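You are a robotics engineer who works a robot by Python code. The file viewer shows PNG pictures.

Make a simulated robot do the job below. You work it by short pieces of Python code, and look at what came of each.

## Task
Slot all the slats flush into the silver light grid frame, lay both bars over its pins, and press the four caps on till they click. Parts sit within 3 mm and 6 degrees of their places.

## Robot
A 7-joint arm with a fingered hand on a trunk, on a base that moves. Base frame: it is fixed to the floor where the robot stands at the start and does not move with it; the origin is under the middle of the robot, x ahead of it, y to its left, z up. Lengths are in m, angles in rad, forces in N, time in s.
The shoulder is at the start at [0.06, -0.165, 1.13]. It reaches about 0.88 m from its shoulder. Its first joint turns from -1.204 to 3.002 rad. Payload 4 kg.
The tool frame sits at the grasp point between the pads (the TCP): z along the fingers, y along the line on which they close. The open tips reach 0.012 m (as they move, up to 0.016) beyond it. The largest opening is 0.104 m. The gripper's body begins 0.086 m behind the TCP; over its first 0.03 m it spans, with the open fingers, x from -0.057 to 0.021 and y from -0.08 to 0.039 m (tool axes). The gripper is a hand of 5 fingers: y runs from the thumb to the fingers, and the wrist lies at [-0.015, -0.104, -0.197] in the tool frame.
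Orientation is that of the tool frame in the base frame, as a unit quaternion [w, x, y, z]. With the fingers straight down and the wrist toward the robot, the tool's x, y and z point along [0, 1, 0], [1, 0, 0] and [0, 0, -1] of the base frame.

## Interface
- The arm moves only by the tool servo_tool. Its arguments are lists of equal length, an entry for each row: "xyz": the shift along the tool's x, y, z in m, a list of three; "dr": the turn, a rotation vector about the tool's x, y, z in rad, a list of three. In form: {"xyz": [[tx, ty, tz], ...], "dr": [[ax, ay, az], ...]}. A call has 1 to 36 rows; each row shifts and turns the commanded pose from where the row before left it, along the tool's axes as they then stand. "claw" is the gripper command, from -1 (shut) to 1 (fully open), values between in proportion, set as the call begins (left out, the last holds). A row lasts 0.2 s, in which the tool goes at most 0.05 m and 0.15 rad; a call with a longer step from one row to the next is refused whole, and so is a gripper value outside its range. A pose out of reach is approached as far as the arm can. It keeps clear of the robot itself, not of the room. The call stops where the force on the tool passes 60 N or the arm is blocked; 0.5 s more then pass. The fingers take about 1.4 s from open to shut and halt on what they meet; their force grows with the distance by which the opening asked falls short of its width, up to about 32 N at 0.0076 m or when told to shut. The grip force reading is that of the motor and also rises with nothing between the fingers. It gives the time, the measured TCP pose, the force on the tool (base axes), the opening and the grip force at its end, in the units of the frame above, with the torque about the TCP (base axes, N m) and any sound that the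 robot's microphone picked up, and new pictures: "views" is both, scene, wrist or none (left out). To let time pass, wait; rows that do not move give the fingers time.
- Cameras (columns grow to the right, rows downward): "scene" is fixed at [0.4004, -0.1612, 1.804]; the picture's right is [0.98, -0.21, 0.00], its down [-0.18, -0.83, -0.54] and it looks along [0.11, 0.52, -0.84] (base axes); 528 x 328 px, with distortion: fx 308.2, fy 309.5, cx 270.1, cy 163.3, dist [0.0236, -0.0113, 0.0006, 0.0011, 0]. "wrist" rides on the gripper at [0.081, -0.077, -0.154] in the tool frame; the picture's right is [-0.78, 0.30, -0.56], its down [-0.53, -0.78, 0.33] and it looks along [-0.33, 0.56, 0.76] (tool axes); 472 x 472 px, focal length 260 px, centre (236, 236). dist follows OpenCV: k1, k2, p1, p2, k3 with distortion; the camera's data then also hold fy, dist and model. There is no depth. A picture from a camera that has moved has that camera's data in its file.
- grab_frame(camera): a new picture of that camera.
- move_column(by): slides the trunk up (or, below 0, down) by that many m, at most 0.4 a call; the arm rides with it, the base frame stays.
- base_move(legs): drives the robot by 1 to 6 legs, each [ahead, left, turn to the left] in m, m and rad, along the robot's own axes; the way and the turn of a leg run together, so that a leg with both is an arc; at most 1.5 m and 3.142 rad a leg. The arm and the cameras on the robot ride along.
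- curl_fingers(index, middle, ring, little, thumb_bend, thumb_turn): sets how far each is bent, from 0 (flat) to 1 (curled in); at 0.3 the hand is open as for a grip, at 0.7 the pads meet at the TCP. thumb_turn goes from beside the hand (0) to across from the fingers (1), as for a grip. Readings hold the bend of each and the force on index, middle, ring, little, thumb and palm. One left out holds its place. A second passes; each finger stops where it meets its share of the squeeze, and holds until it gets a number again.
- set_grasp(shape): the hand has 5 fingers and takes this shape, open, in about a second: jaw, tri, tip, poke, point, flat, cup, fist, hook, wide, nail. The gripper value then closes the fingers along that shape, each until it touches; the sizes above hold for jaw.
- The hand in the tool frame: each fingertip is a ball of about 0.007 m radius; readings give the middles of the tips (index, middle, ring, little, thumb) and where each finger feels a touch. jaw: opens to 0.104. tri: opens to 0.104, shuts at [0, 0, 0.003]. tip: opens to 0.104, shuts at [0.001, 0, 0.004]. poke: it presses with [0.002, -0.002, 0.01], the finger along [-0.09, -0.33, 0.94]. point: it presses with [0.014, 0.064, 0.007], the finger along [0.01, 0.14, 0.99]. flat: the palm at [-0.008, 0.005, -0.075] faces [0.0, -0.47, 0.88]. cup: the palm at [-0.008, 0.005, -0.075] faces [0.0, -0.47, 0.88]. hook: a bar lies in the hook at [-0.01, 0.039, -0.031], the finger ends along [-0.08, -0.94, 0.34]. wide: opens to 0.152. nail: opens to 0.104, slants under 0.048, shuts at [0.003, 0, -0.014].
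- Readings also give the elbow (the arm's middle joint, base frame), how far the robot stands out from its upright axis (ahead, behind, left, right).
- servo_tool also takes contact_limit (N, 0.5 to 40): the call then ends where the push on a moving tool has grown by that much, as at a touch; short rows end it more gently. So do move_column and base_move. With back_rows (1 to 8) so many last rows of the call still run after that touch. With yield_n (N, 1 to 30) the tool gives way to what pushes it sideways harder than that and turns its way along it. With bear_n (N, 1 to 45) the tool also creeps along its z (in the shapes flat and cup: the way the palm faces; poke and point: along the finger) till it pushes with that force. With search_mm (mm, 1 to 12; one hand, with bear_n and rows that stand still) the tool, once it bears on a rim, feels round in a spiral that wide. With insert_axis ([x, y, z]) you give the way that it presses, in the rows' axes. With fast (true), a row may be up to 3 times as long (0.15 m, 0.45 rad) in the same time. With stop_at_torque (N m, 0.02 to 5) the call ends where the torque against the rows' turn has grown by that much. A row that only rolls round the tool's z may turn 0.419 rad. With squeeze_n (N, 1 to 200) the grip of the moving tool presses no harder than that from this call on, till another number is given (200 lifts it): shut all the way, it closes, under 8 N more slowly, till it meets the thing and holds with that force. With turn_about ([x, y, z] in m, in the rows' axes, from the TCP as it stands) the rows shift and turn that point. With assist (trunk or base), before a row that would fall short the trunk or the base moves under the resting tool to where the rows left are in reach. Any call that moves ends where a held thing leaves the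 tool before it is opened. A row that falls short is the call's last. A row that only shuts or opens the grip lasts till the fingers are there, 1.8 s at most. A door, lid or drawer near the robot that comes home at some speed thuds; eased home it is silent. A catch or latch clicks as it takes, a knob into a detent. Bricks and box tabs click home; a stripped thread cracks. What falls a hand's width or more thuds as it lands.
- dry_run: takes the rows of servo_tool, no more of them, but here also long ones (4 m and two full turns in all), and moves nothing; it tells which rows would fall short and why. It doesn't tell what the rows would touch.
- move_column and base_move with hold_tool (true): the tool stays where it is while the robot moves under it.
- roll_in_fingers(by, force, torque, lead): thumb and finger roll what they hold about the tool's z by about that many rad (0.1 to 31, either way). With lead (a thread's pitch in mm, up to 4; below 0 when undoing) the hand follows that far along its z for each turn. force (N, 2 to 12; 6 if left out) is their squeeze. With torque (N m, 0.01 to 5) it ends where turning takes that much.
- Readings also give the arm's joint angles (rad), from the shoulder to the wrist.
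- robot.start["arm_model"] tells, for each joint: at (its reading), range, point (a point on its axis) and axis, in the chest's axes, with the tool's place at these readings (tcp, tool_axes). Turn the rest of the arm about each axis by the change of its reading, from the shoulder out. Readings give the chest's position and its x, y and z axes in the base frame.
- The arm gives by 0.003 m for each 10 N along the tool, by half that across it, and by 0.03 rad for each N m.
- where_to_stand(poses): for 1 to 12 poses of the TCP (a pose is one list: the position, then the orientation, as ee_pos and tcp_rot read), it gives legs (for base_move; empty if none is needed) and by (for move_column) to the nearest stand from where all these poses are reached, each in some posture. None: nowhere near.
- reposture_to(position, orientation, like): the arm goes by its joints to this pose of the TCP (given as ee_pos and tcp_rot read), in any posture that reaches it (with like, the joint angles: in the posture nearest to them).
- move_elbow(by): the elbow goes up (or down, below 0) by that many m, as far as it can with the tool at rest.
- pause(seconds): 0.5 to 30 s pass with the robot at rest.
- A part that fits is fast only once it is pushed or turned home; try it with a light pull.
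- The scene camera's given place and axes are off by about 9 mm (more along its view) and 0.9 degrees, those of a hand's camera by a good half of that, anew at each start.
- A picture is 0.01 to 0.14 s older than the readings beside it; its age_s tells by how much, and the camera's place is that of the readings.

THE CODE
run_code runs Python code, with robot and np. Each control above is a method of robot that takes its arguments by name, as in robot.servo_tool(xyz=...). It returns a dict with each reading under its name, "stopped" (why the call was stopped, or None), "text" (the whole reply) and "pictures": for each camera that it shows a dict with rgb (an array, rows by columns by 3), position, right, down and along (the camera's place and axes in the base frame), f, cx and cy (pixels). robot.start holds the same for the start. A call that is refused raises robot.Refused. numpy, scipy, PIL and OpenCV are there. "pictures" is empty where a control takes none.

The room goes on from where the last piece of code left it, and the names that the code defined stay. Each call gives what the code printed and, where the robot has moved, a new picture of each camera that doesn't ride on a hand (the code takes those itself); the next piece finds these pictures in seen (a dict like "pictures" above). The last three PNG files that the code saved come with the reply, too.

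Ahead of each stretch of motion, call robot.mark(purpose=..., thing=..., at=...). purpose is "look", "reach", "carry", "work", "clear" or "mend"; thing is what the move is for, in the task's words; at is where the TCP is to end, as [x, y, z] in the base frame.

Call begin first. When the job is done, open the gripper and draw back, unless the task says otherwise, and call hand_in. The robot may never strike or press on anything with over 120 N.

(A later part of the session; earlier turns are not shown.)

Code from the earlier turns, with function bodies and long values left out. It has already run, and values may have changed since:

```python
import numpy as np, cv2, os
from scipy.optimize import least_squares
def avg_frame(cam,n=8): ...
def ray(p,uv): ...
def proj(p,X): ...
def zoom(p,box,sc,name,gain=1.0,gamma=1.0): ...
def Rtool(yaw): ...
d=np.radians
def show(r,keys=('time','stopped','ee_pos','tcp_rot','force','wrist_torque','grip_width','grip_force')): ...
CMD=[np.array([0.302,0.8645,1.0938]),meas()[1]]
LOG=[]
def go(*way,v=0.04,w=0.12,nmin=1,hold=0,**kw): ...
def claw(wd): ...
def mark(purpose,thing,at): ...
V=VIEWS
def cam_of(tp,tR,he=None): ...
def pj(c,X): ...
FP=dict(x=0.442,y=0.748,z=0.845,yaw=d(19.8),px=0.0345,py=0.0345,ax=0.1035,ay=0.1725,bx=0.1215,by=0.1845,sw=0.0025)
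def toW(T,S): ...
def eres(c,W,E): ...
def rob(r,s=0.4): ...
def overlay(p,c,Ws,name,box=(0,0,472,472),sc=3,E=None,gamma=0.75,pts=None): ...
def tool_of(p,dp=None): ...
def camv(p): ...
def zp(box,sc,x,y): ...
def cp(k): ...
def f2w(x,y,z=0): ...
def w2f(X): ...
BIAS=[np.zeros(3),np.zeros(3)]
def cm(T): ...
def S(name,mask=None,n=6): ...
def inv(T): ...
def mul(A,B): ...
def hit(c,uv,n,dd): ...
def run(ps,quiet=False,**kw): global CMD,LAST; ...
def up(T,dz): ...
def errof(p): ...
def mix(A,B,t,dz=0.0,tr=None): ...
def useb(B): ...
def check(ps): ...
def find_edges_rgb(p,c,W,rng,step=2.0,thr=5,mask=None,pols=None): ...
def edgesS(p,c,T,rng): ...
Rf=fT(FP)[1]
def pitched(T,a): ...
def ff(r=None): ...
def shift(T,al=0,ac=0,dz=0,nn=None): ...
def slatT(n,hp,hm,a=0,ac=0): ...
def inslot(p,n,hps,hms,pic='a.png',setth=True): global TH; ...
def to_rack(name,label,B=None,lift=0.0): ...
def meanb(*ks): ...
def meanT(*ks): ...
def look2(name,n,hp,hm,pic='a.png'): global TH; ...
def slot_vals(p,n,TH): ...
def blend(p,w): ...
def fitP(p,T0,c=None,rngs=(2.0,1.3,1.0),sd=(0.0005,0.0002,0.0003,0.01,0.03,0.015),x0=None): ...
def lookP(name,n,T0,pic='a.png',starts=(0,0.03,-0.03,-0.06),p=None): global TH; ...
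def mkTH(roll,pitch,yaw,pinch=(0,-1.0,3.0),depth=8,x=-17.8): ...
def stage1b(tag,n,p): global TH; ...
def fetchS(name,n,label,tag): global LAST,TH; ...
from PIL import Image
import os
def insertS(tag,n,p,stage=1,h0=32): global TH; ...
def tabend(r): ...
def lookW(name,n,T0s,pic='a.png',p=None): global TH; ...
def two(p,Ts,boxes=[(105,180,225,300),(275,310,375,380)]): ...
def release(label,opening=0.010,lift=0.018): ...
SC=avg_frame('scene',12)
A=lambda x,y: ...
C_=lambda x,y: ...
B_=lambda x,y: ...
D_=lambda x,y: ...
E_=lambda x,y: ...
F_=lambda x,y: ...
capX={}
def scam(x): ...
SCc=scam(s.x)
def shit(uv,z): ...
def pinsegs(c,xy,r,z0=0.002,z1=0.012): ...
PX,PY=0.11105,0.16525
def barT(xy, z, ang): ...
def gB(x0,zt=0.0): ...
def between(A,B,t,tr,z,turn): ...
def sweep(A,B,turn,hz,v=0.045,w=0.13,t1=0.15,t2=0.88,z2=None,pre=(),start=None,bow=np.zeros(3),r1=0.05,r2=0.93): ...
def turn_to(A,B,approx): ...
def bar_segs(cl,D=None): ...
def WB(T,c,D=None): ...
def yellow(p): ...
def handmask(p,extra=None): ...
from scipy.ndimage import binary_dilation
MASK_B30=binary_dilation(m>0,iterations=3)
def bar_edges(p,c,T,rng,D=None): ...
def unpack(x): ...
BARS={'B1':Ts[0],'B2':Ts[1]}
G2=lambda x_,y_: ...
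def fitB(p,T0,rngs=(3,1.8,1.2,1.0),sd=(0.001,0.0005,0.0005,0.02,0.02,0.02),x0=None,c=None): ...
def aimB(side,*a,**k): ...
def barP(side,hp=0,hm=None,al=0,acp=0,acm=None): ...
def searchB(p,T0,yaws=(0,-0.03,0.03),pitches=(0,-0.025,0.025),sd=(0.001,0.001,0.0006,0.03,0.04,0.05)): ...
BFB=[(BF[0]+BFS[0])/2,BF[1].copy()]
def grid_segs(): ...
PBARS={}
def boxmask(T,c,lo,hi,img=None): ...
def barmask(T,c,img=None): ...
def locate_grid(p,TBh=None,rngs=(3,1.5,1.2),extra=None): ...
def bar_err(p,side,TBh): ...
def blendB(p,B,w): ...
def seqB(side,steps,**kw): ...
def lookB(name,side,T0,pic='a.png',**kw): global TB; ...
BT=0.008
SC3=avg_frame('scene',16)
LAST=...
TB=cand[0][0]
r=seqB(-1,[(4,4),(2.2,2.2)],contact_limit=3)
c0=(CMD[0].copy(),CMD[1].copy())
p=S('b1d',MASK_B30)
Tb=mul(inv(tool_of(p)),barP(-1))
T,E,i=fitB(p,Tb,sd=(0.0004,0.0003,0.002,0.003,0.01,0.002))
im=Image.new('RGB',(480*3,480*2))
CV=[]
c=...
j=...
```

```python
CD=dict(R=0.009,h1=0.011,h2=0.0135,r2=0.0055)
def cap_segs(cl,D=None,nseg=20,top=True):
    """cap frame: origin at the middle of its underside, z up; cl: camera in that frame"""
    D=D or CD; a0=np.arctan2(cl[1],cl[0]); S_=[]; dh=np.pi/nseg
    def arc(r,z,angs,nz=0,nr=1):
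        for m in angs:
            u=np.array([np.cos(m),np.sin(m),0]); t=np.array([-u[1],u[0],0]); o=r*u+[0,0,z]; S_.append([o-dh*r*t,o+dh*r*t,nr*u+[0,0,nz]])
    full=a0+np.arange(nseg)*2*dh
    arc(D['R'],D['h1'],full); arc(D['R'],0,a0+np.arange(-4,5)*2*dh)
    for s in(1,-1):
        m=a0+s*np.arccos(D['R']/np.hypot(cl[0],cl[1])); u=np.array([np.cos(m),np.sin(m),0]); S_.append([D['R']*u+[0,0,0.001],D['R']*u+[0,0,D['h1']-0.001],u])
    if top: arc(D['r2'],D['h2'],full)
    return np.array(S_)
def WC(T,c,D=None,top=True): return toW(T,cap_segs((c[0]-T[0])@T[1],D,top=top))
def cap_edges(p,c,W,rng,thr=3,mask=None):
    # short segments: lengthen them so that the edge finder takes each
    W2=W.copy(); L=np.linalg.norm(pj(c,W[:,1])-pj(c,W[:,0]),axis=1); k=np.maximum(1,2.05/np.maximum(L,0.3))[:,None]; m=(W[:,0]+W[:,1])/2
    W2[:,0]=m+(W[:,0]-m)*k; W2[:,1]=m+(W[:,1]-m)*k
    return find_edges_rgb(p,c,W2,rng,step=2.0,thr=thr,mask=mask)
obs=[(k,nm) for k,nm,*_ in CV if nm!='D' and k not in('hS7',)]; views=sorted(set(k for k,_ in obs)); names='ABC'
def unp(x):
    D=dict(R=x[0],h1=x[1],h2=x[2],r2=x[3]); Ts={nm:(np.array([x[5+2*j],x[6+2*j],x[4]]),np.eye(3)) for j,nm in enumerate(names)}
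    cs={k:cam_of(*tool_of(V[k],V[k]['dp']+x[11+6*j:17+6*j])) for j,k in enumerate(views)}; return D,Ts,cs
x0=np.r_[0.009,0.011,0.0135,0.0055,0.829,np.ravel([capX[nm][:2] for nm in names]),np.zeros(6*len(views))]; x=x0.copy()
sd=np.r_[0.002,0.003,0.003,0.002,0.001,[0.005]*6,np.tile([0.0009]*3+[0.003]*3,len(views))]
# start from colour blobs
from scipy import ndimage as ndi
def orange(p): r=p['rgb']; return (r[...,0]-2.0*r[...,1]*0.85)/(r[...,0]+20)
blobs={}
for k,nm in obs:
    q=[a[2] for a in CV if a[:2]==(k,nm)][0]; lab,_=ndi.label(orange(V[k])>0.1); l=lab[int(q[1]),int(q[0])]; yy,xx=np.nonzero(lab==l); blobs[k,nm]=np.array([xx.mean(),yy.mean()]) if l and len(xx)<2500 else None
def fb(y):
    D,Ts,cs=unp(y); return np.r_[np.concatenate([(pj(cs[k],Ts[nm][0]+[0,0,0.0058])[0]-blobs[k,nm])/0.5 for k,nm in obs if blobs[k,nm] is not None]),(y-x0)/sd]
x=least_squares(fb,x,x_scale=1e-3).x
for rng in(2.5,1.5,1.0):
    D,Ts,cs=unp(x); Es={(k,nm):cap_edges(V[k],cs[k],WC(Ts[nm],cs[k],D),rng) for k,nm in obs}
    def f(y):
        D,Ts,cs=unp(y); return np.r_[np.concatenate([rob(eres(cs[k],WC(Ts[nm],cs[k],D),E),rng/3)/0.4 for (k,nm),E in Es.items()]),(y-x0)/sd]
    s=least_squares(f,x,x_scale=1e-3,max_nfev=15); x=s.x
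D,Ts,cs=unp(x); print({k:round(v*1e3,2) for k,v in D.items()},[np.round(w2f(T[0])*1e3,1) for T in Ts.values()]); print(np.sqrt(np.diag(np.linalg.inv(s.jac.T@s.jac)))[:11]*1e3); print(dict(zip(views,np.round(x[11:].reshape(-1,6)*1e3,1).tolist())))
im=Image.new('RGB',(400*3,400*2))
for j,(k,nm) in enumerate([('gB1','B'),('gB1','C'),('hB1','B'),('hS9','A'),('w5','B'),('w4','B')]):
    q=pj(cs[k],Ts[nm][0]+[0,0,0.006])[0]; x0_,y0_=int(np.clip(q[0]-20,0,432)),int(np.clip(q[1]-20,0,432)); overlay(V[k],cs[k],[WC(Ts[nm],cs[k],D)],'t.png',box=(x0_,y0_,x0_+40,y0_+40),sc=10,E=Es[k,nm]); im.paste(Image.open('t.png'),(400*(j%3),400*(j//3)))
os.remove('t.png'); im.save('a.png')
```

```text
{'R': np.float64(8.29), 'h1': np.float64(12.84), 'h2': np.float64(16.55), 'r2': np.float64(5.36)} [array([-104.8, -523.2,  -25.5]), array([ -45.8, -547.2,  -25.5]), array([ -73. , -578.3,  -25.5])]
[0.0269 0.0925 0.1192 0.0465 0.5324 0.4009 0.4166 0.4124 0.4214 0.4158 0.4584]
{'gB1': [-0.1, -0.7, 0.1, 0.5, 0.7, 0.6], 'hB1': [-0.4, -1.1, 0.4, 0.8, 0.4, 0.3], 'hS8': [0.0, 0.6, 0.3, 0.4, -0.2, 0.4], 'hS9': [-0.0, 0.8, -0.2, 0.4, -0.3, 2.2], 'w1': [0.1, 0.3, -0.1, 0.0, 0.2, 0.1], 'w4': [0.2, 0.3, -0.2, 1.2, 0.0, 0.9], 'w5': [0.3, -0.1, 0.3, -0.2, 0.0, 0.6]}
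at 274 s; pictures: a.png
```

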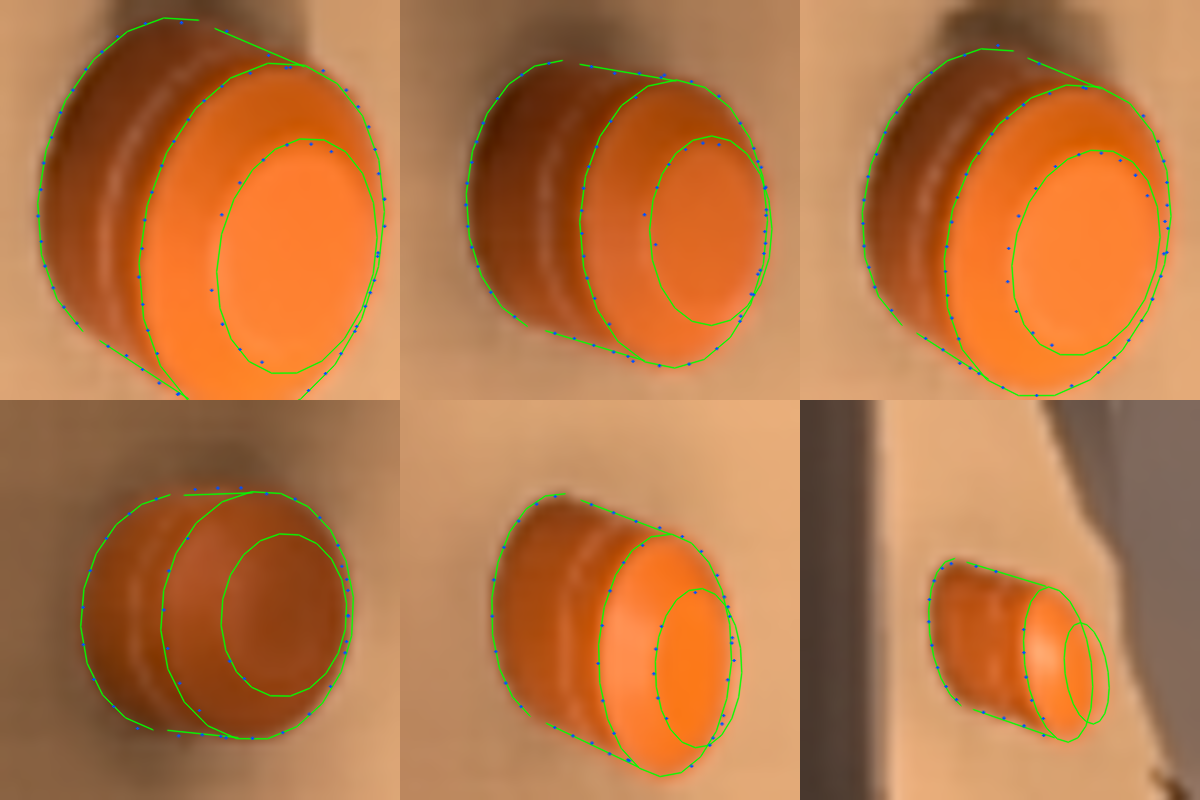

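```python
CD=dict(R=0.0083,h1=0.0128,h2=0.0150,r2=0.0050); ZB=Ts['A'][0][2]; CAPS={nm:T[0].copy() for nm,T in Ts.items()}
q=pj(camv(V['w0']),[*capX['D'][:2],0.836])[0]; lab,_=ndi.label(orange(V['w0'])>0.22); yy,xx=np.nonzero(lab==lab[int(q[1])-3,int(q[0])]); print(len(xx),xx.mean(),yy.mean())
XD=hit(camv(V['w0']),(xx.mean(),yy.mean()),[0,0,1],ZB+0.007); print('w0',w2f(XD)*1e3)
o=orange(SC3)
for nm,X in [*CAPS.items(),('D',XD)]:
    q=proj(SCc,[*X[:2],ZB+0.007])[0]; x0_,y0_=int(q[0])-5,int(q[1])-5; w_=np.clip(orange(SC)[y0_:y0_+11,x0_:x0_+11]-0.0,0,None); yy,xx=np.mgrid[:11,:11]
    uv=(x0_+(w_*xx).sum()/w_.sum(),y0_+(w_*yy).sum()/w_.sum()); print(nm,w2f(X)[:2]*1e3,w2f(shit(uv,ZB+0.007))[:2]*1e3)
im=Image.new('RGB',(472*3,472*2))
for j,k in enumerate(['hS9','s9a','b1a','b2a','hB1','w0']): im.paste(Image.fromarray((255*(np.clip(V[k]['rgb'],0,255)/255)**0.7).astype(np.uint8)),(472*(j%3),472*(j//3)))
im.save('a.png')
```

```text
166 11.433734939759036 117.855421686747
w0 [ 177.0505 -616.9901  -18.546 ]
A [-104.8382 -523.2244] [-106.5572 -526.904 ]
B [ -45.8277 -547.2021] [ -47.8979 -549.684 ]
C [ -72.9605 -578.2563] [ -73.6269 -580.5765]
D [ 177.0505 -616.9901] [ 176.2485 -619.1868]
at 274 s; pictures: a.png
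```

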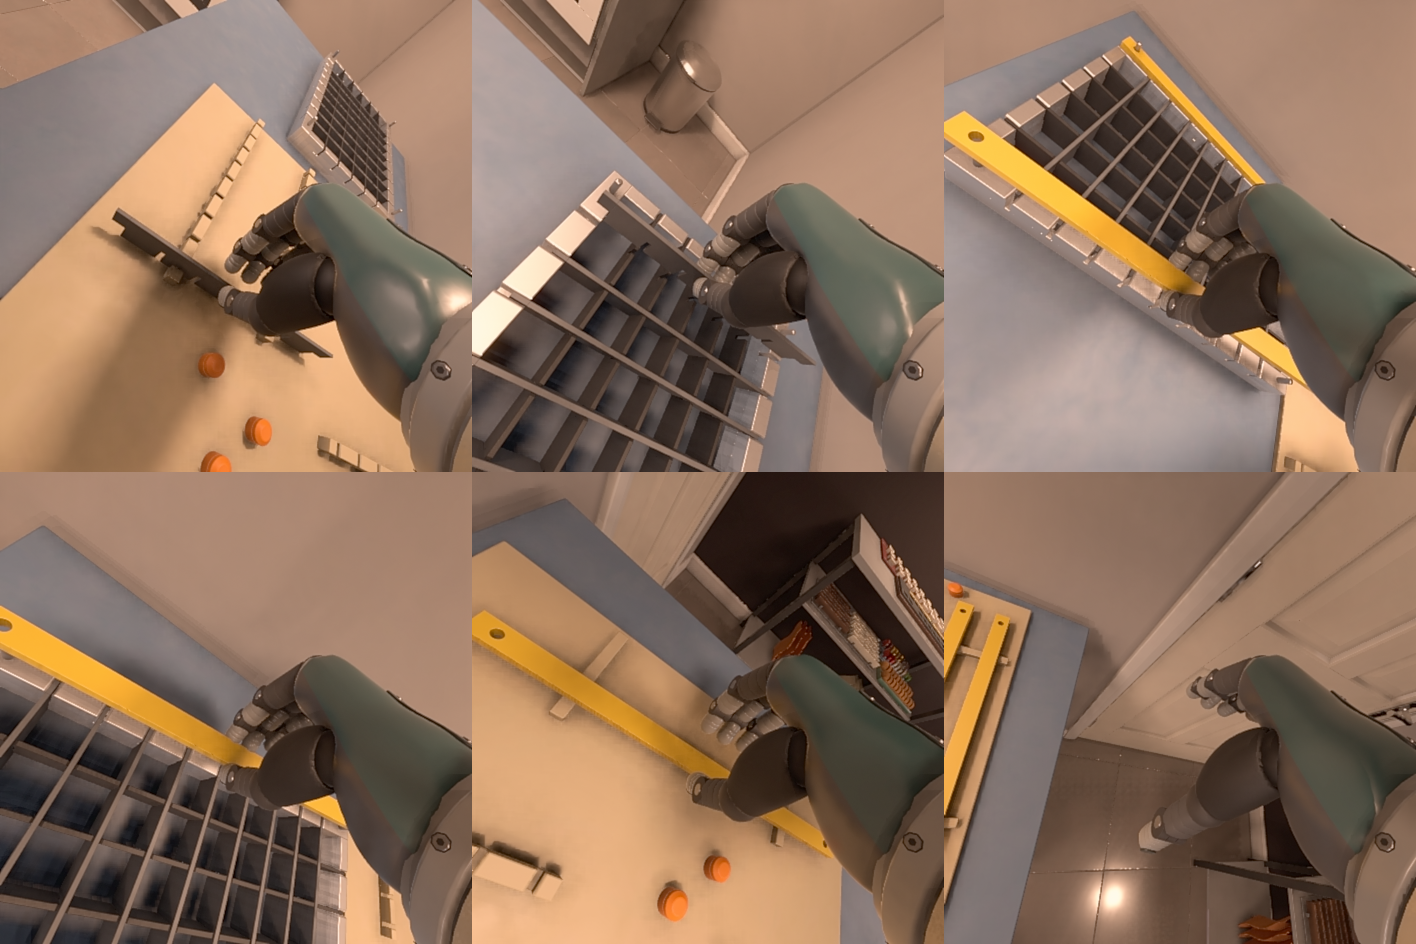

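```python
im=Image.new('RGB',(1400,1400))
im.paste(Image.fromarray(zoom(V['w0'],(100,0,400,280),2.5,'t.png',gamma=0.6)),(0,0))
im.paste(Image.fromarray(zoom(V['hB2'],(0,0,160,140),4,'t.png',gamma=0.6)),(760,0))
im.paste(Image.fromarray(zoom(V['s9a'],(200,0,472,230),2.5,'t.png',gamma=0.6)),(0,720))
im.paste(Image.fromarray(zoom(SC3,(370,200,528,328),4,'t.png',gamma=0.6)),(760,720))
os.remove('t.png'); im.save('a.png')
```

```text
at 274 s; pictures: a.png
```

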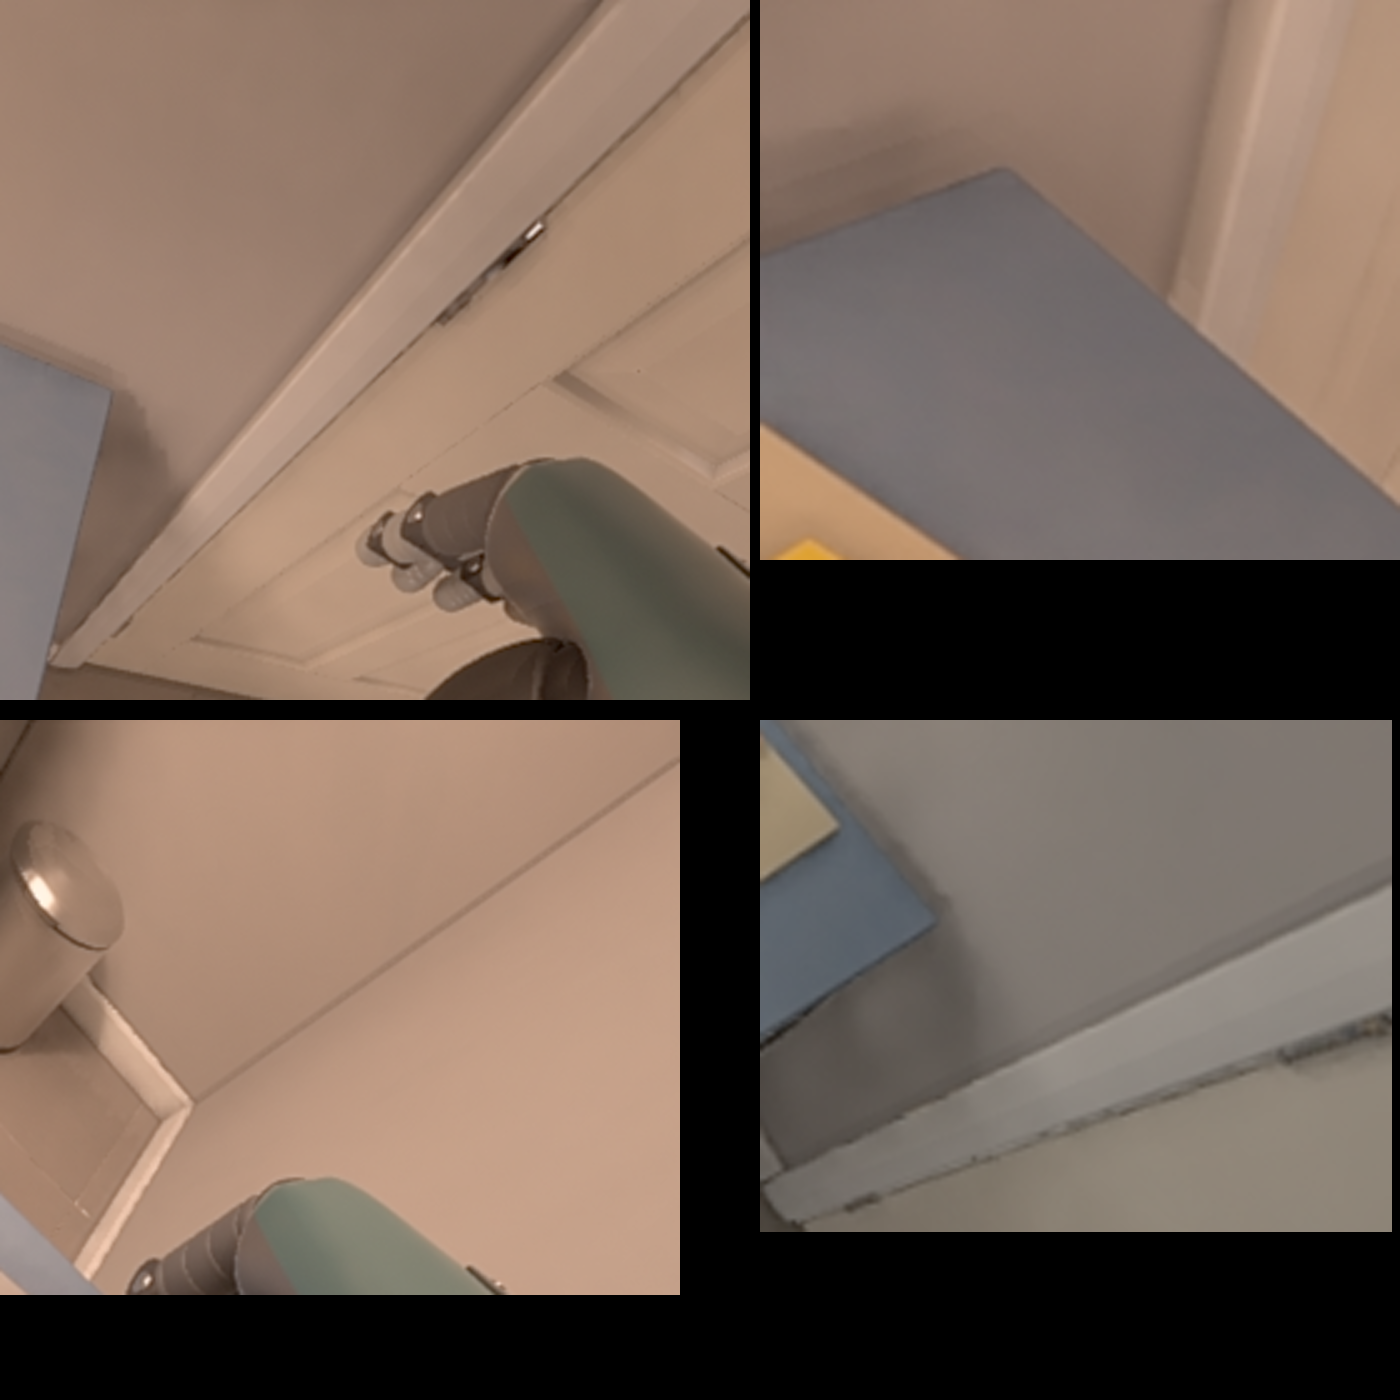

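```python
def vline(obs):
    A_=np.zeros((2,2)); b=np.zeros(2); L=[]
    for P,uv in obs:
        v=ray(P,uv)[0][:2]; v/=np.linalg.norm(v); M=np.eye(2)-np.outer(v,v); A_+=M; b+=M@P['position'][:2]; L.append((P['position'][:2],v))
    X=np.linalg.solve(A_,b); return w2f(np.r_[X,0.85])[:2]*1e3,[round(float((X-o)[0]*v[1]-(X-o)[1]*v[0])*1e3,1) for o,v in L]
o1=[(cp('w0'),zp((100,0,400,280),2.5,*q)) for q in[(598,3),(375,275),(178,508)]]; o2=[(cp('hB2'),zp((0,0,160,140),4,*q)) for q in[(468,5),(443,150),(410,300)]]; o3=[(SCc,zp((370,200,528,328),4,*q)) for q in[(632,162),(250,346)]]
print(vline(o1+o2),vline(o1+o2+o3),vline(o2+o3))
print('skirting corner',w2f(hit(camv(V['s9a']),zp((200,0,472,230),2.5,160,402),[0,0,1],0))*1e3,w2f(hit(camv(V['s9a']),zp((200,0,472,230),2.5,75,540),[0,0,1],0))*1e3)
print('door foot',w2f(hit(camv(V['w0']),zp((100,0,400,280),2.5,85,664),[0,0,1],0))*1e3,w2f(hit(camv(V['w0']),zp((100,0,400,280),2.5,280,699),[0,0,1],0))*1e3)
zt=FP['z']-0.030
print('table corner',w2f(hit(camv(V['w0']),zp((100,0,400,280),2.5,112,391),[0,0,1],zt))*1e3,w2f(hit(camv(V['hB2']),zp((0,0,160,140),4,245,167),[0,0,1],zt))*1e3,w2f(hit(camv(V['b2a']),(43,53),[0,0,1],zt))*1e3)
o4=[(cp('s9a'),zp((200,0,472,230),2.5,*q)) for q in[(680,40),(200,380)]]; o5=[(cp('hS9'),np.array(q)) for q in[(455,2),(362,82)]]; print(vline(o4+o5))
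```

```text
(array([ 232.4912, -923.1901]), [1.5, -0.8, -0.7, 0.7, -0.6, -0.1]) (array([ 232.1824, -922.7793]), [1.2, -1.0, -0.9, 0.8, -0.5, 0.0, 0.6, -0.1]) (array([ 232.1531, -922.5216]), [0.7, -0.6, -0.1, 0.4, -0.4])
skirting corner [ 295.3648 1502.6177 -853.7876] [ 279.3478  939.4042 -853.7876]
door foot [ 226.7855 -981.3826 -853.7876] [  223.6357 -1397.8637  -853.7876]
table corner [ 207.6031 -807.6093  -30.    ] [ 211.254  -804.8262  -30.    ] [244.0785 223.6447 -30.    ]
(array([ 379.4686, 1742.1435]), [-1.2, 1.4, 1.0, -1.1])
at 274 s; pictures: none, as the robot has not moved
```

```python
CAPS['D']=np.array([*f2w(0.1773,-0.6167,0)[:2],ZB])
v=ray(SCc,(430,158))[0]; nw=Rf@np.array([1,-0.0325,0]); X=SCc['position']+v*((f2w(0.2423,-0.617,0)-SCc['position'])@nw)/(v@nw); print('switch',w2f(X)*1e3)
GC=np.array([-0.002,0.001,0.0136])
def capG(X,yaw,dz=0.0,gc=None):
    R=Rtool(FP['yaw']+d(yaw)); return (np.array(X)+[0,0,dz]-R@(GC if gc is None else gc),R)
PINS={'P1':f2w(-PX,-PY,BT),'P2':f2w(-PX,PY,BT),'P3':f2w(PX,-PY,BT),'P4':f2w(PX,PY,BT)}
def dry(Ts):
    ps=[]; A_=(CMD[0].copy(),CMD[1].copy())
    for T in Ts: ps+=[mix(A_,T,t) for t in(0.33,0.67,1)]; A_=T
    return check(ps)
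for nm,X in [*CAPS.items(),*PINS.items()]:
    print(nm,[(y,'ok' if dry([up(tuple(CMD),0.04),capG(X,y,0.05),capG(X,y)]).startswith('every') else '--') for y in(-60,-45,-30,-15,0,15,30,45,60)])
print(LAST['joint angles']); print([ (j['range']) for j in robot.start['arm_model']['joints']] if 'joints' in robot.start['arm_model'] else robot.start['arm_model'])
```

```text
switch [ 240.5871 -669.7049  285.1177]
A [(-60, 'ok'), (-45, 'ok'), (-30, 'ok'), (-15, 'ok'), (0, 'ok'), (15, 'ok'), (30, 'ok'), (45, 'ok'), (60, 'ok')]
B [(-60, 'ok'), (-45, 'ok'), (-30, 'ok'), (-15, 'ok'), (0, 'ok'), (15, 'ok'), (30, 'ok'), (45, 'ok'), (60, 'ok')]
C [(-60, 'ok'), (-45, 'ok'), (-30, 'ok'), (-15, 'ok'), (0, 'ok'), (15, 'ok'), (30, 'ok'), (45, 'ok'), (60, 'ok')]
D [(-60, 'ok'), (-45, 'ok'), (-30, 'ok'), (-15, 'ok'), (0, 'ok'), (15, '--'), (30, '--'), (45, '--'), (60, '--')]
P1 [(-60, 'ok'), (-45, 'ok'), (-30, 'ok'), (-15, 'ok'), (0, 'ok'), (15, 'ok'), (30, 'ok'), (45, 'ok'), (60, 'ok')]
P2 [(-60, 'ok'), (-45, 'ok'), (-30, 'ok'), (-15, 'ok'), (0, 'ok'), (15, 'ok'), (30, 'ok'), (45, 'ok'), (60, 'ok')]
P3 [(-60, 'ok'), (-45, 'ok'), (-30, 'ok'), (-15, 'ok'), (0, 'ok'), (15, 'ok'), (30, 'ok'), (45, 'ok'), (60, 'ok')]
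P4 [(-60, '--'), (-45, '--'), (-30, '--'), (-15, '--'), (0, 'ok'), (15, 'ok'), (30, 'ok'), (45, 'ok'), (60, 'ok')]
[1.031, 0.843, -1.103, 2.032, 0.651, -1.777, 1.555]
{'at': [1.44688, 0.43843, -0.8608, 1.50779, 0.85032, -1.77517, 0.7367], 'range': [[-1.15192, 2.96706], [-0.40143, 2.56563], [-2.56563, 2.56563], [0.03491, 2.51327], [-2.86234, 2.86234], [-2.00713, 2.00713], [-3.00197, 3.00197]], 'point': [[0.0564, -0.0928, 0.0003], [0.0564, -0.1628, 0.0004], [0.148, -0.2061, -0.0106], [0.3699, -0.2935, -0.0243], [0.4338, -0.2353, 0.0342], [0.5326, -0.0917, 0.1645], [0.5659, -0.0918, 0.1207]], 'axis': [[0.0, -1.0, 0.002], [-0.1205, -0.0019, -0.9927], [0.8988, -0.4248, -0.1082], [-0.1834, -0.5886, 0.7873], [0.454, 0.6597, 0.599], [0.5343, -0.7395, 0.4095], [0.6061, -0.0025, -0.7954]], 'slides': [False, False, False, False, False, False, False], 'tcp': [0.6381, -0.0773, -0.0322], 'tool_axes': [[0.0001, 1.0, -0.003], [1.0, -0.0001, 0.0054], [0.0054, -0.003, -1.0]]}
at 274 s; pictures: scene
```

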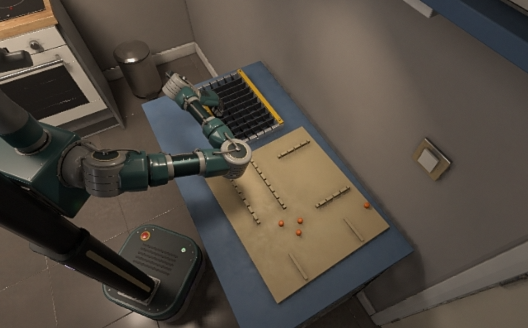

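```python
e=np.mean([errof(V[k]) for k in('b1a','b1b','b1c','b1d')],0); BC=[e[:3].copy(),e[3:].copy()]; print(BC); useb(BC)
Tg=capG(CAPS['A'],15); c0=(CMD[0].copy(),CMD[1].copy()); a=up(c0,0.016); G=cm(up(Tg,0.022)); mark('reach','first cap',Tg[0])
ps=sweep(a,G,turn_to(a,G,0),c0[0][2]+0.042,pre=[up(c0,0.006),a],z2=G[0][2]+0.028,t2=0.9); print(len(ps),check(ps)[:30])
r=run(ps); print(r['fingertips'],r['joint angles'])
p=S('hA',MASK_B30); c=camv(p)
overlay(p,c,[WC((X,np.eye(3)),c) for X in CAPS.values()],'a.png',sc=2)
overlay(p,c,[WC((X,np.eye(3)),c) for X in CAPS.values()],'b.png',box=(190,220,310,340),sc=8)
```

```text
[array([-0.0027, -0.001 ,  0.0004]), array([-0.001 ,  0.002 , -0.0009])]
16 every row is in reach
fingerti
t 278.0 stop - | ee [0.5138 0.2161 0.8614] err [ 1.2 -0.2 -2.1] [ 1.  6. -5.] F [-0.9, -0.2, 0.4] T [-0.02, 0.0, 0.0] w 0.0298 gf 0.0 ff [0.0, 0.1, 0.0, 0.0, 0.1, 0.0] 
[[0.0061, 0.0211, 0.0042], [-0.011, 0.0214, 0.0041], [-0.0282, 0.0212, 0.0001], [-0.0435, 0.0239, -0.0127], [-0.0005, -0.0224, 0.0029]] [1.011, 2.347, -1.684, 1.96, 1.861, -0.309, -0.117]
at 278 s; pictures: scene, a.png, b.png
```

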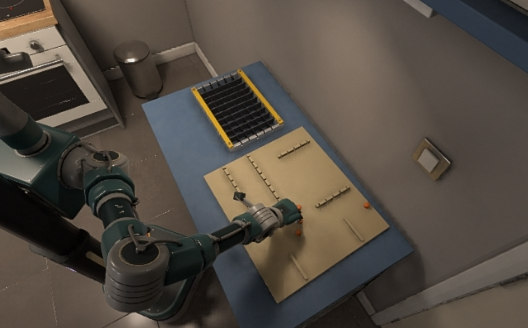

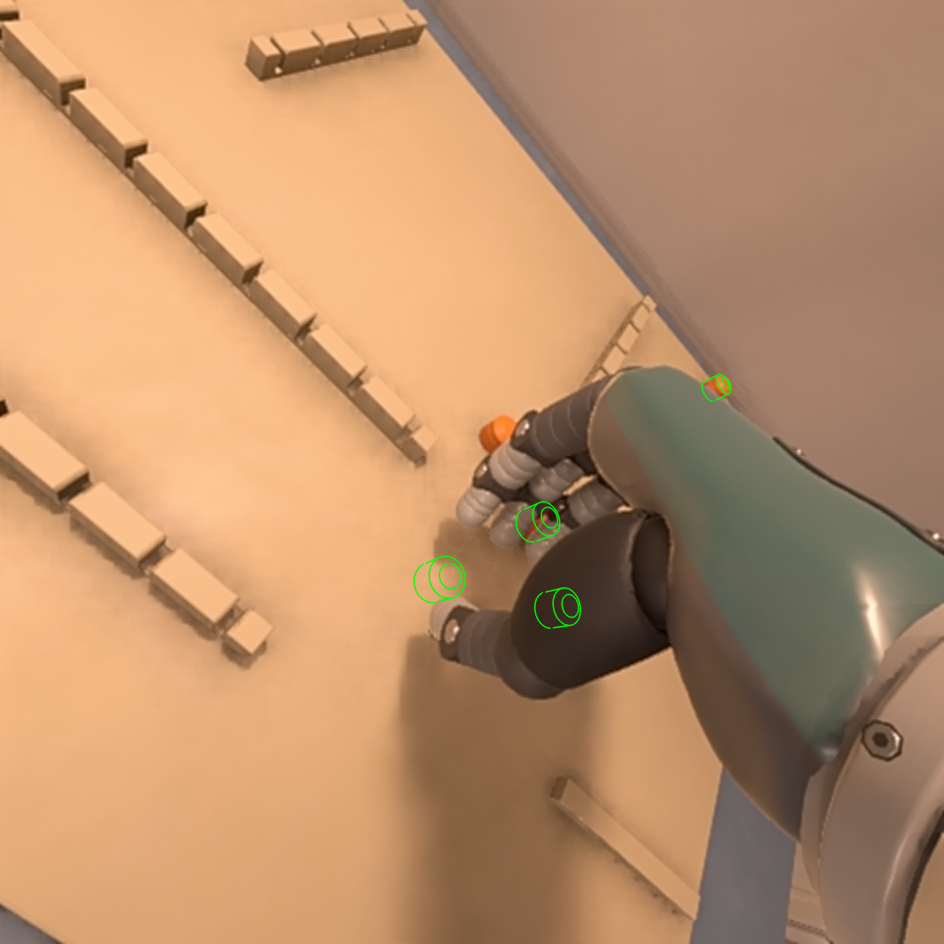

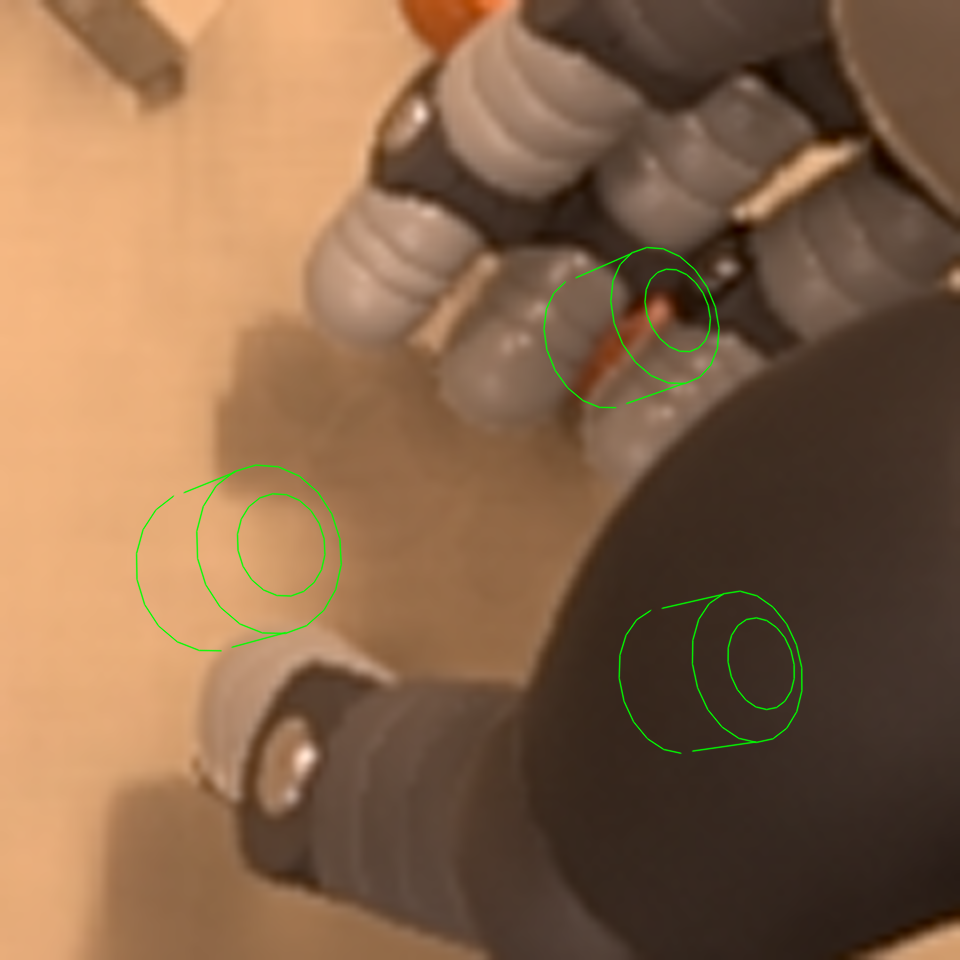

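```python
print(r['text'][:1200])
SC4=avg_frame('scene',16); zoom(SC4,(215,165,345,265),9,'b.png')
zoom(p,(200,190,290,260),12,'a.png',gamma=0.8)
print(np.array([np.round(w2f(P[0]+BIAS[0])*1e3) for P in ps]))
print(w2f(hit(c,(248.5,217),[0,0,1],ZB+0.007))*1e3)
```

```text
time: 278.0
ee_pos: [0.5138, 0.2161, 0.8614]
tcp_rot: [-0.002, 0.466, 0.885, 0.0]
force: [-0.9, -0.2, 0.4]
wrist_torque: [-0.02, 0.0, 0.0]
grip_width: 0.0298
grip_force: 0.0
shape: jaw
bend: [0.6, 0.59, 0.59, 0.59, 0.58, 1.0]
finger forces: [0.0, 0.1, 0.0, 0.0, 0.1, 0.0]
fingertips: [[0.0061, 0.0211, 0.0042], [-0.011, 0.0214, 0.0041], [-0.0282, 0.0212, 0.0001], [-0.0435, 0.0239, -0.0127], [-0.0005, -0.0224, 0.0029]]
joint angles: [1.011, 2.347, -1.684, 1.96, 1.861, -0.309, -0.117]
elbow: [0.1976, 0.0254, 1.2477]
joints allow a turn about the tool's z of: [0.0, -2.967]
trunk travel left (down, up): [-0.623, 0.287]
robot x, y, heading: [-0.0973, 0.3527, 1.037]
stands out: [0.247, 0.24, 0.24, 0.662]
chest position: [-0.0935, 0.3496, 1.1258]
chest axes: [[0.5109, 0.8597, 0.0005], [-0.8597, 0.5109, 0.0041], [0.0033, -0.0026, 1.0]]
[[-109.   10.   20.]
 [-109.   10.   30.]
 [-109.  -14.   41.]
 [-109.  -54.   55.]
 [-109.  -95.   56.]
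 [-109. -138.   56.]
 [-108. -180.   56.]
 [-108. -223.   56.]
 [-108. -266.   56.]
 [-108. -309.   56.]
 [-107. -352.   53.]
 [-107. -395.   49.]
 [-107. -437.   43.]
 [-107. -477.   36.]
 [-106. -507.   20.]
 [-106. -522.   10.]]
[ -26.4419 -504.5426  -18.546 ]
at 278 s; pictures: b.png, a.png
```

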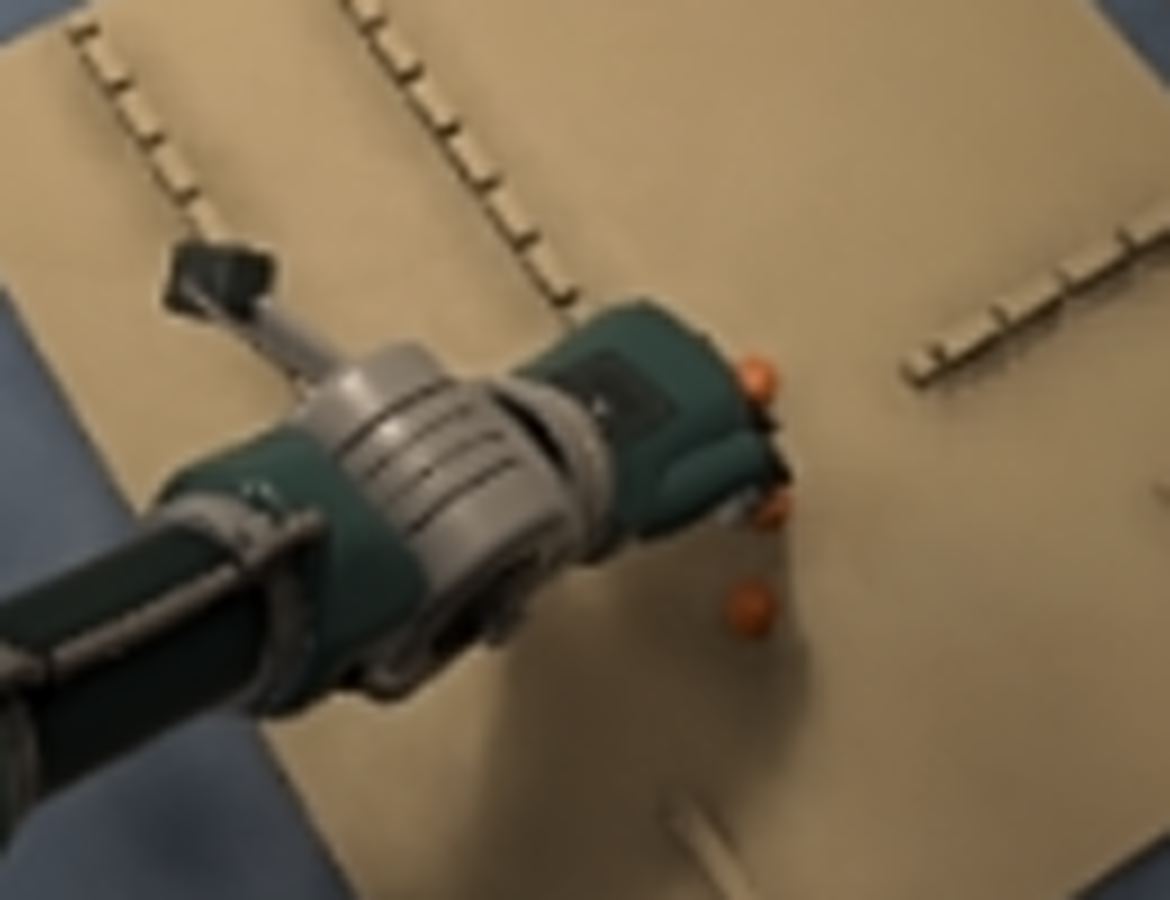

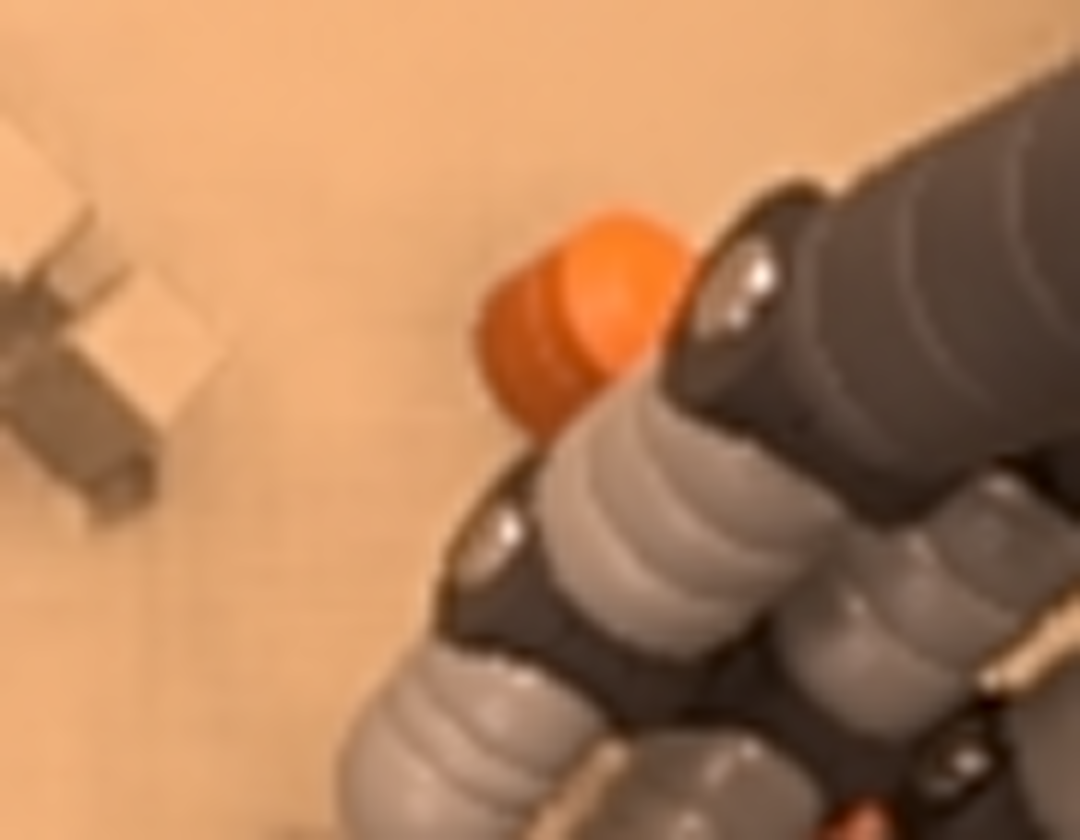

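```python
m=np.zeros((472,472),np.uint8)
poly=np.array([(226,256),(232,240),(238,228),(254,219),(257,206),(295,195),(310,183),(335,182),(472,270),(472,472),(415,472),(398,420),(365,388),(347,360),(333,327),(300,338),(270,350),(250,340),(240,335),(218,328),(212,312),(217,299),(240,301),(256,303),(263,283),(247,275),(232,264)])
cv2.fillPoly(m,[poly.astype(np.int32)],1); MASK_H=binary_dilation(m>0,iterations=1); p['mask']=MASK_H
def fit_cap_on(p,X0,rngs=(3,2,1.2,1.0),z=None):
    c=camv(p); x=np.array(X0[:2]); z=ZB if z is None else z; T=lambda y:(np.array([y[0],y[1],z]),np.eye(3))
    for rng in rngs:
        E=cap_edges(p,c,WC(T(x),c,top=False),rng,thr=5); s=least_squares(lambda y:np.r_[rob(eres(c,WC(T(y),c,top=False),E),rng/3)/0.3,(y-X0[:2])/0.005],x,x_scale=1e-3); x=s.x
    return T(x)[0],E,round(float(np.median(abs(eres(c,WC(T(x),c,top=False),E)))),2)
X,E,mad=fit_cap_on(p,hit(c,(249,217),[0,0,1],ZB+0.007)); print(w2f(X)*1e3,len(E),mad); CAPS['A']=X
overlay(p,c,[WC((X,np.eye(3)),c)],'a.png',box=(200,190,290,260),sc=12,E=E)
Z=lambda x_,y_:zp((200,190,290,260),12,x_,y_)
for q in[(157,277),(228,352),(160,425),(72,342)]: print(w2f(hit(c,Z(*q),[0,0,1],ZB+0.011))*1e3)
print(w2f(hit(c,Z(112,528),[0,0,1],ZB))*1e3)
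print([ (round(l[2]['time']),l[2]['joint angles']) for l in LOG[-12:]])
```

```text
[ -25.2862 -505.896   -25.546 ] 18 0.08
[ -58.3358 -475.8751  -14.546 ]
[ -58.3837 -483.4338  -14.546 ]
[ -67.4968 -483.3457  -14.546 ]
[ -67.9874 -474.7065  -14.546 ]
[ -69.2035 -487.1155  -25.546 ]
[(252, [1.253, 0.677, -1.148, 1.196, 0.62, -1.492, 1.161]), (253, [1.223, 0.695, -1.134, 1.211, 0.621, -1.457, 1.183]), (254, [1.215, 0.688, -1.134, 1.199, 0.614, -1.445, 1.185]), (255, [1.215, 0.686, -1.136, 1.197, 0.614, -1.443, 1.185]), (260, [0.848, 1.918, -1.342, 1.478, 1.192, -1.337, 1.957]), (261, [0.838, 1.894, -1.396, 1.47, 1.185, -1.274, 2.004]), (268, [1.101, 0.808, -1.103, 2.042, 0.663, -1.888, 1.52]), (269, [1.061, 0.822, -1.094, 2.028, 0.663, -1.833, 1.525]), (270, [1.037, 0.843, -1.101, 2.033, 0.656, -1.78, 1.557]), (272, [1.033, 0.841, -1.103, 2.03, 0.653, -1.778, 1.555]), (274, [1.031, 0.843, -1.103, 2.032, 0.651, -1.777, 1.555]), (278, [1.011, 2.347, -1.684, 1.96, 1.861, -0.309, -0.117])]
at 278 s; pictures: a.png
```

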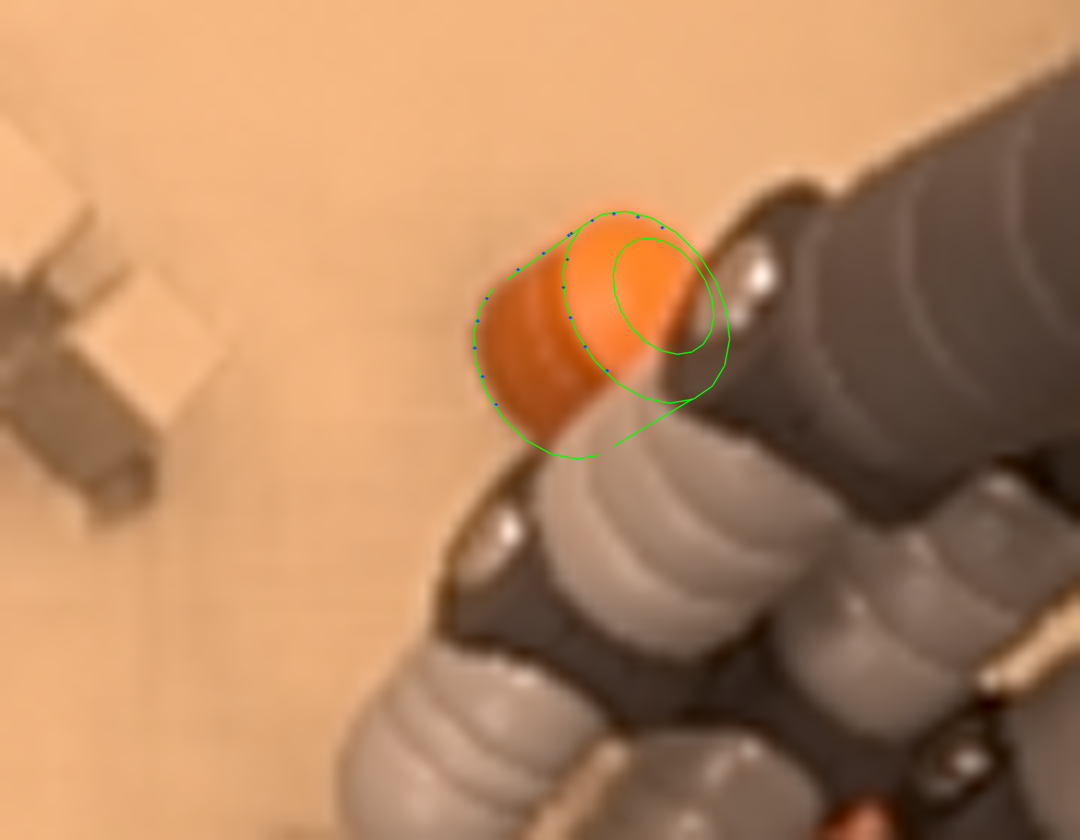

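```python
BK=[errof(p)[:3]*0.6+BC[0]*0.4,errof(p)[3:]*0.6]; useb(BK)
Tg=capG(CAPS['A'],-12); c0=(CMD[0].copy(),CMD[1].copy()); G=cm(up(Tg,0.024)); mark('mend','first cap',Tg[0])
m1=mix(c0,G,0.2,dz=0.009); m2=mix(c0,G,0.85,dz=0.008,tr=1)
r=go(m1,m2,G,v=0.018,w=0.08,claw=claw(0.025)); print(r['fingertips'],r['joint angles'])
p=S('hA2',MASK_H); c=camv(p); X,E,mad=fit_cap_on(p,CAPS['A']); print(w2f(X)*1e3,len(E),mad, (X-tool_of(p)[0])@tool_of(p)[1]*1e3)
overlay(p,c,[WC((X,np.eye(3)),c)],'b.png',box=(190,220,310,340),sc=8,E=E)
```

```text
t 280.2 stop - | ee [0.58   0.2601 0.8653] err [-0.5  0.4 -1.8] [ 1.  6. -0.] F [0.6, 0.5, 0.5] T [-0.03, 0.0, -0.01] w 0.0235 gf 0.1 ff [0.0, 0.1, 0.0, 0.0, 0.0, 0.0] 
[[0.0052, 0.0193, 0.004], [-0.0113, 0.0201, 0.0037], [-0.0284, 0.0205, -0.0004], [-0.0428, 0.0222, -0.012], [-0.0013, -0.0204, 0.0034]] [0.873, 2.14, -1.459, 1.911, 1.061, -0.569, 1.159]
[ -24.7571 -504.6802  -25.546 ] 30 0.14 [-1.7136  0.9567 37.15  ]
at 280 s; pictures: scene, b.png
```

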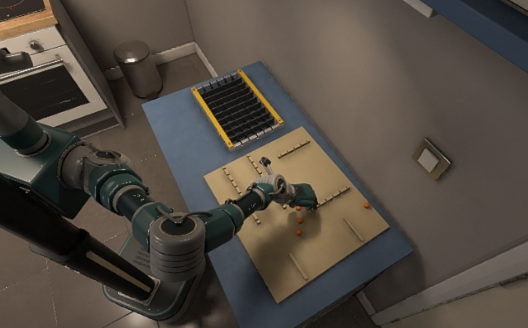

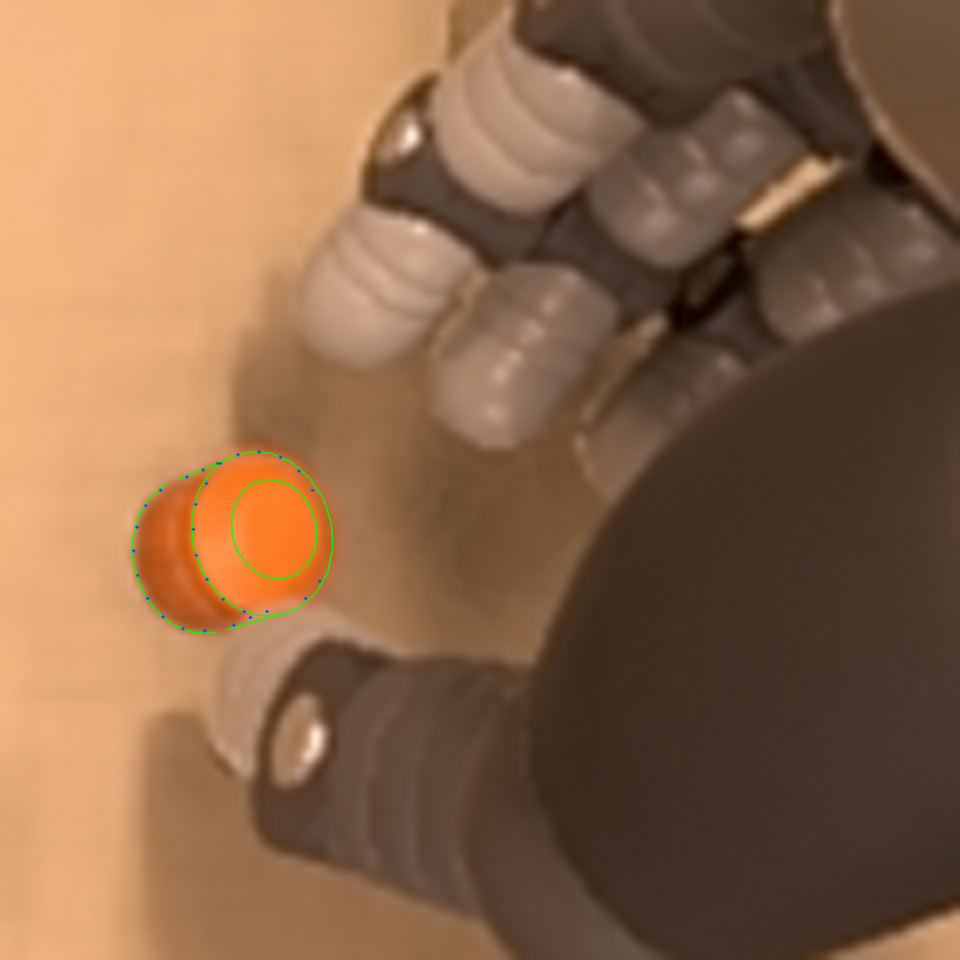

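```python
GC=np.array([-0.0023,0.001,0.0136]); CAPS['A']=X
blendB(p,BK,0.7); Tg=capG(X,-12); G=cm(Tg); mark('reach','first cap',Tg[0])
r=run([up(G,0.017),up(G,0.008),G],contact_limit=4,squeeze_n=24)
if not r['stopped']:
    LAST=robot.curl_fingers(index=0.70,middle=0.70,thumb_bend=0.705); show(LAST,('time','force','finger forces','fingertips','touch','bend','grip_width'))
p=S('gA',MASK_H); c=camv(p); print((X-tool_of(p)[0])@tool_of(p)[1]*1e3)
overlay(p,c,[WC((X,np.eye(3)),c)],'b.png',box=(190,220,310,340),sc=8)
```

```text
t 282.2 stop - | ee [0.5804 0.2605 0.8412] err [ 0.  -0.1 -2.2] [-2. -1.  1.] F [-0.5, 0.4, -0.4] T [0.0, -0.04, 0.02] w 0.0235 gf 0.0 ff [0.0, 0.1, 0.0, 0.0, 0.1, 0.1] 
time 283.4 | force [-0.6, 0.3, 1.6] | finger forces [3.3, 8.0, 0.1, 0.0, 9.9, 0.1] | fingertips [[0.0064, 0.0105, 0.006], [-0.012, 0.0107, 0.0069], [-0.0284, 0.0205, -0.0004], [-0.0428, 0.0222, -0.012], [0.0004, -0.0117, 0.0044]] | touch [[0.0026, 0.0072, 0.0046], [-0.0086, 0.0071, 0.006], None, None, [-0.0012, -0.0063, 0.0039]] | bend [0.65, 0.66, 0.6, 0.6, 0.69, 1.0] | grip_width 0.0085
[-1.4197  0.6602 13.1043]
at 283 s; pictures: scene, b.png
```

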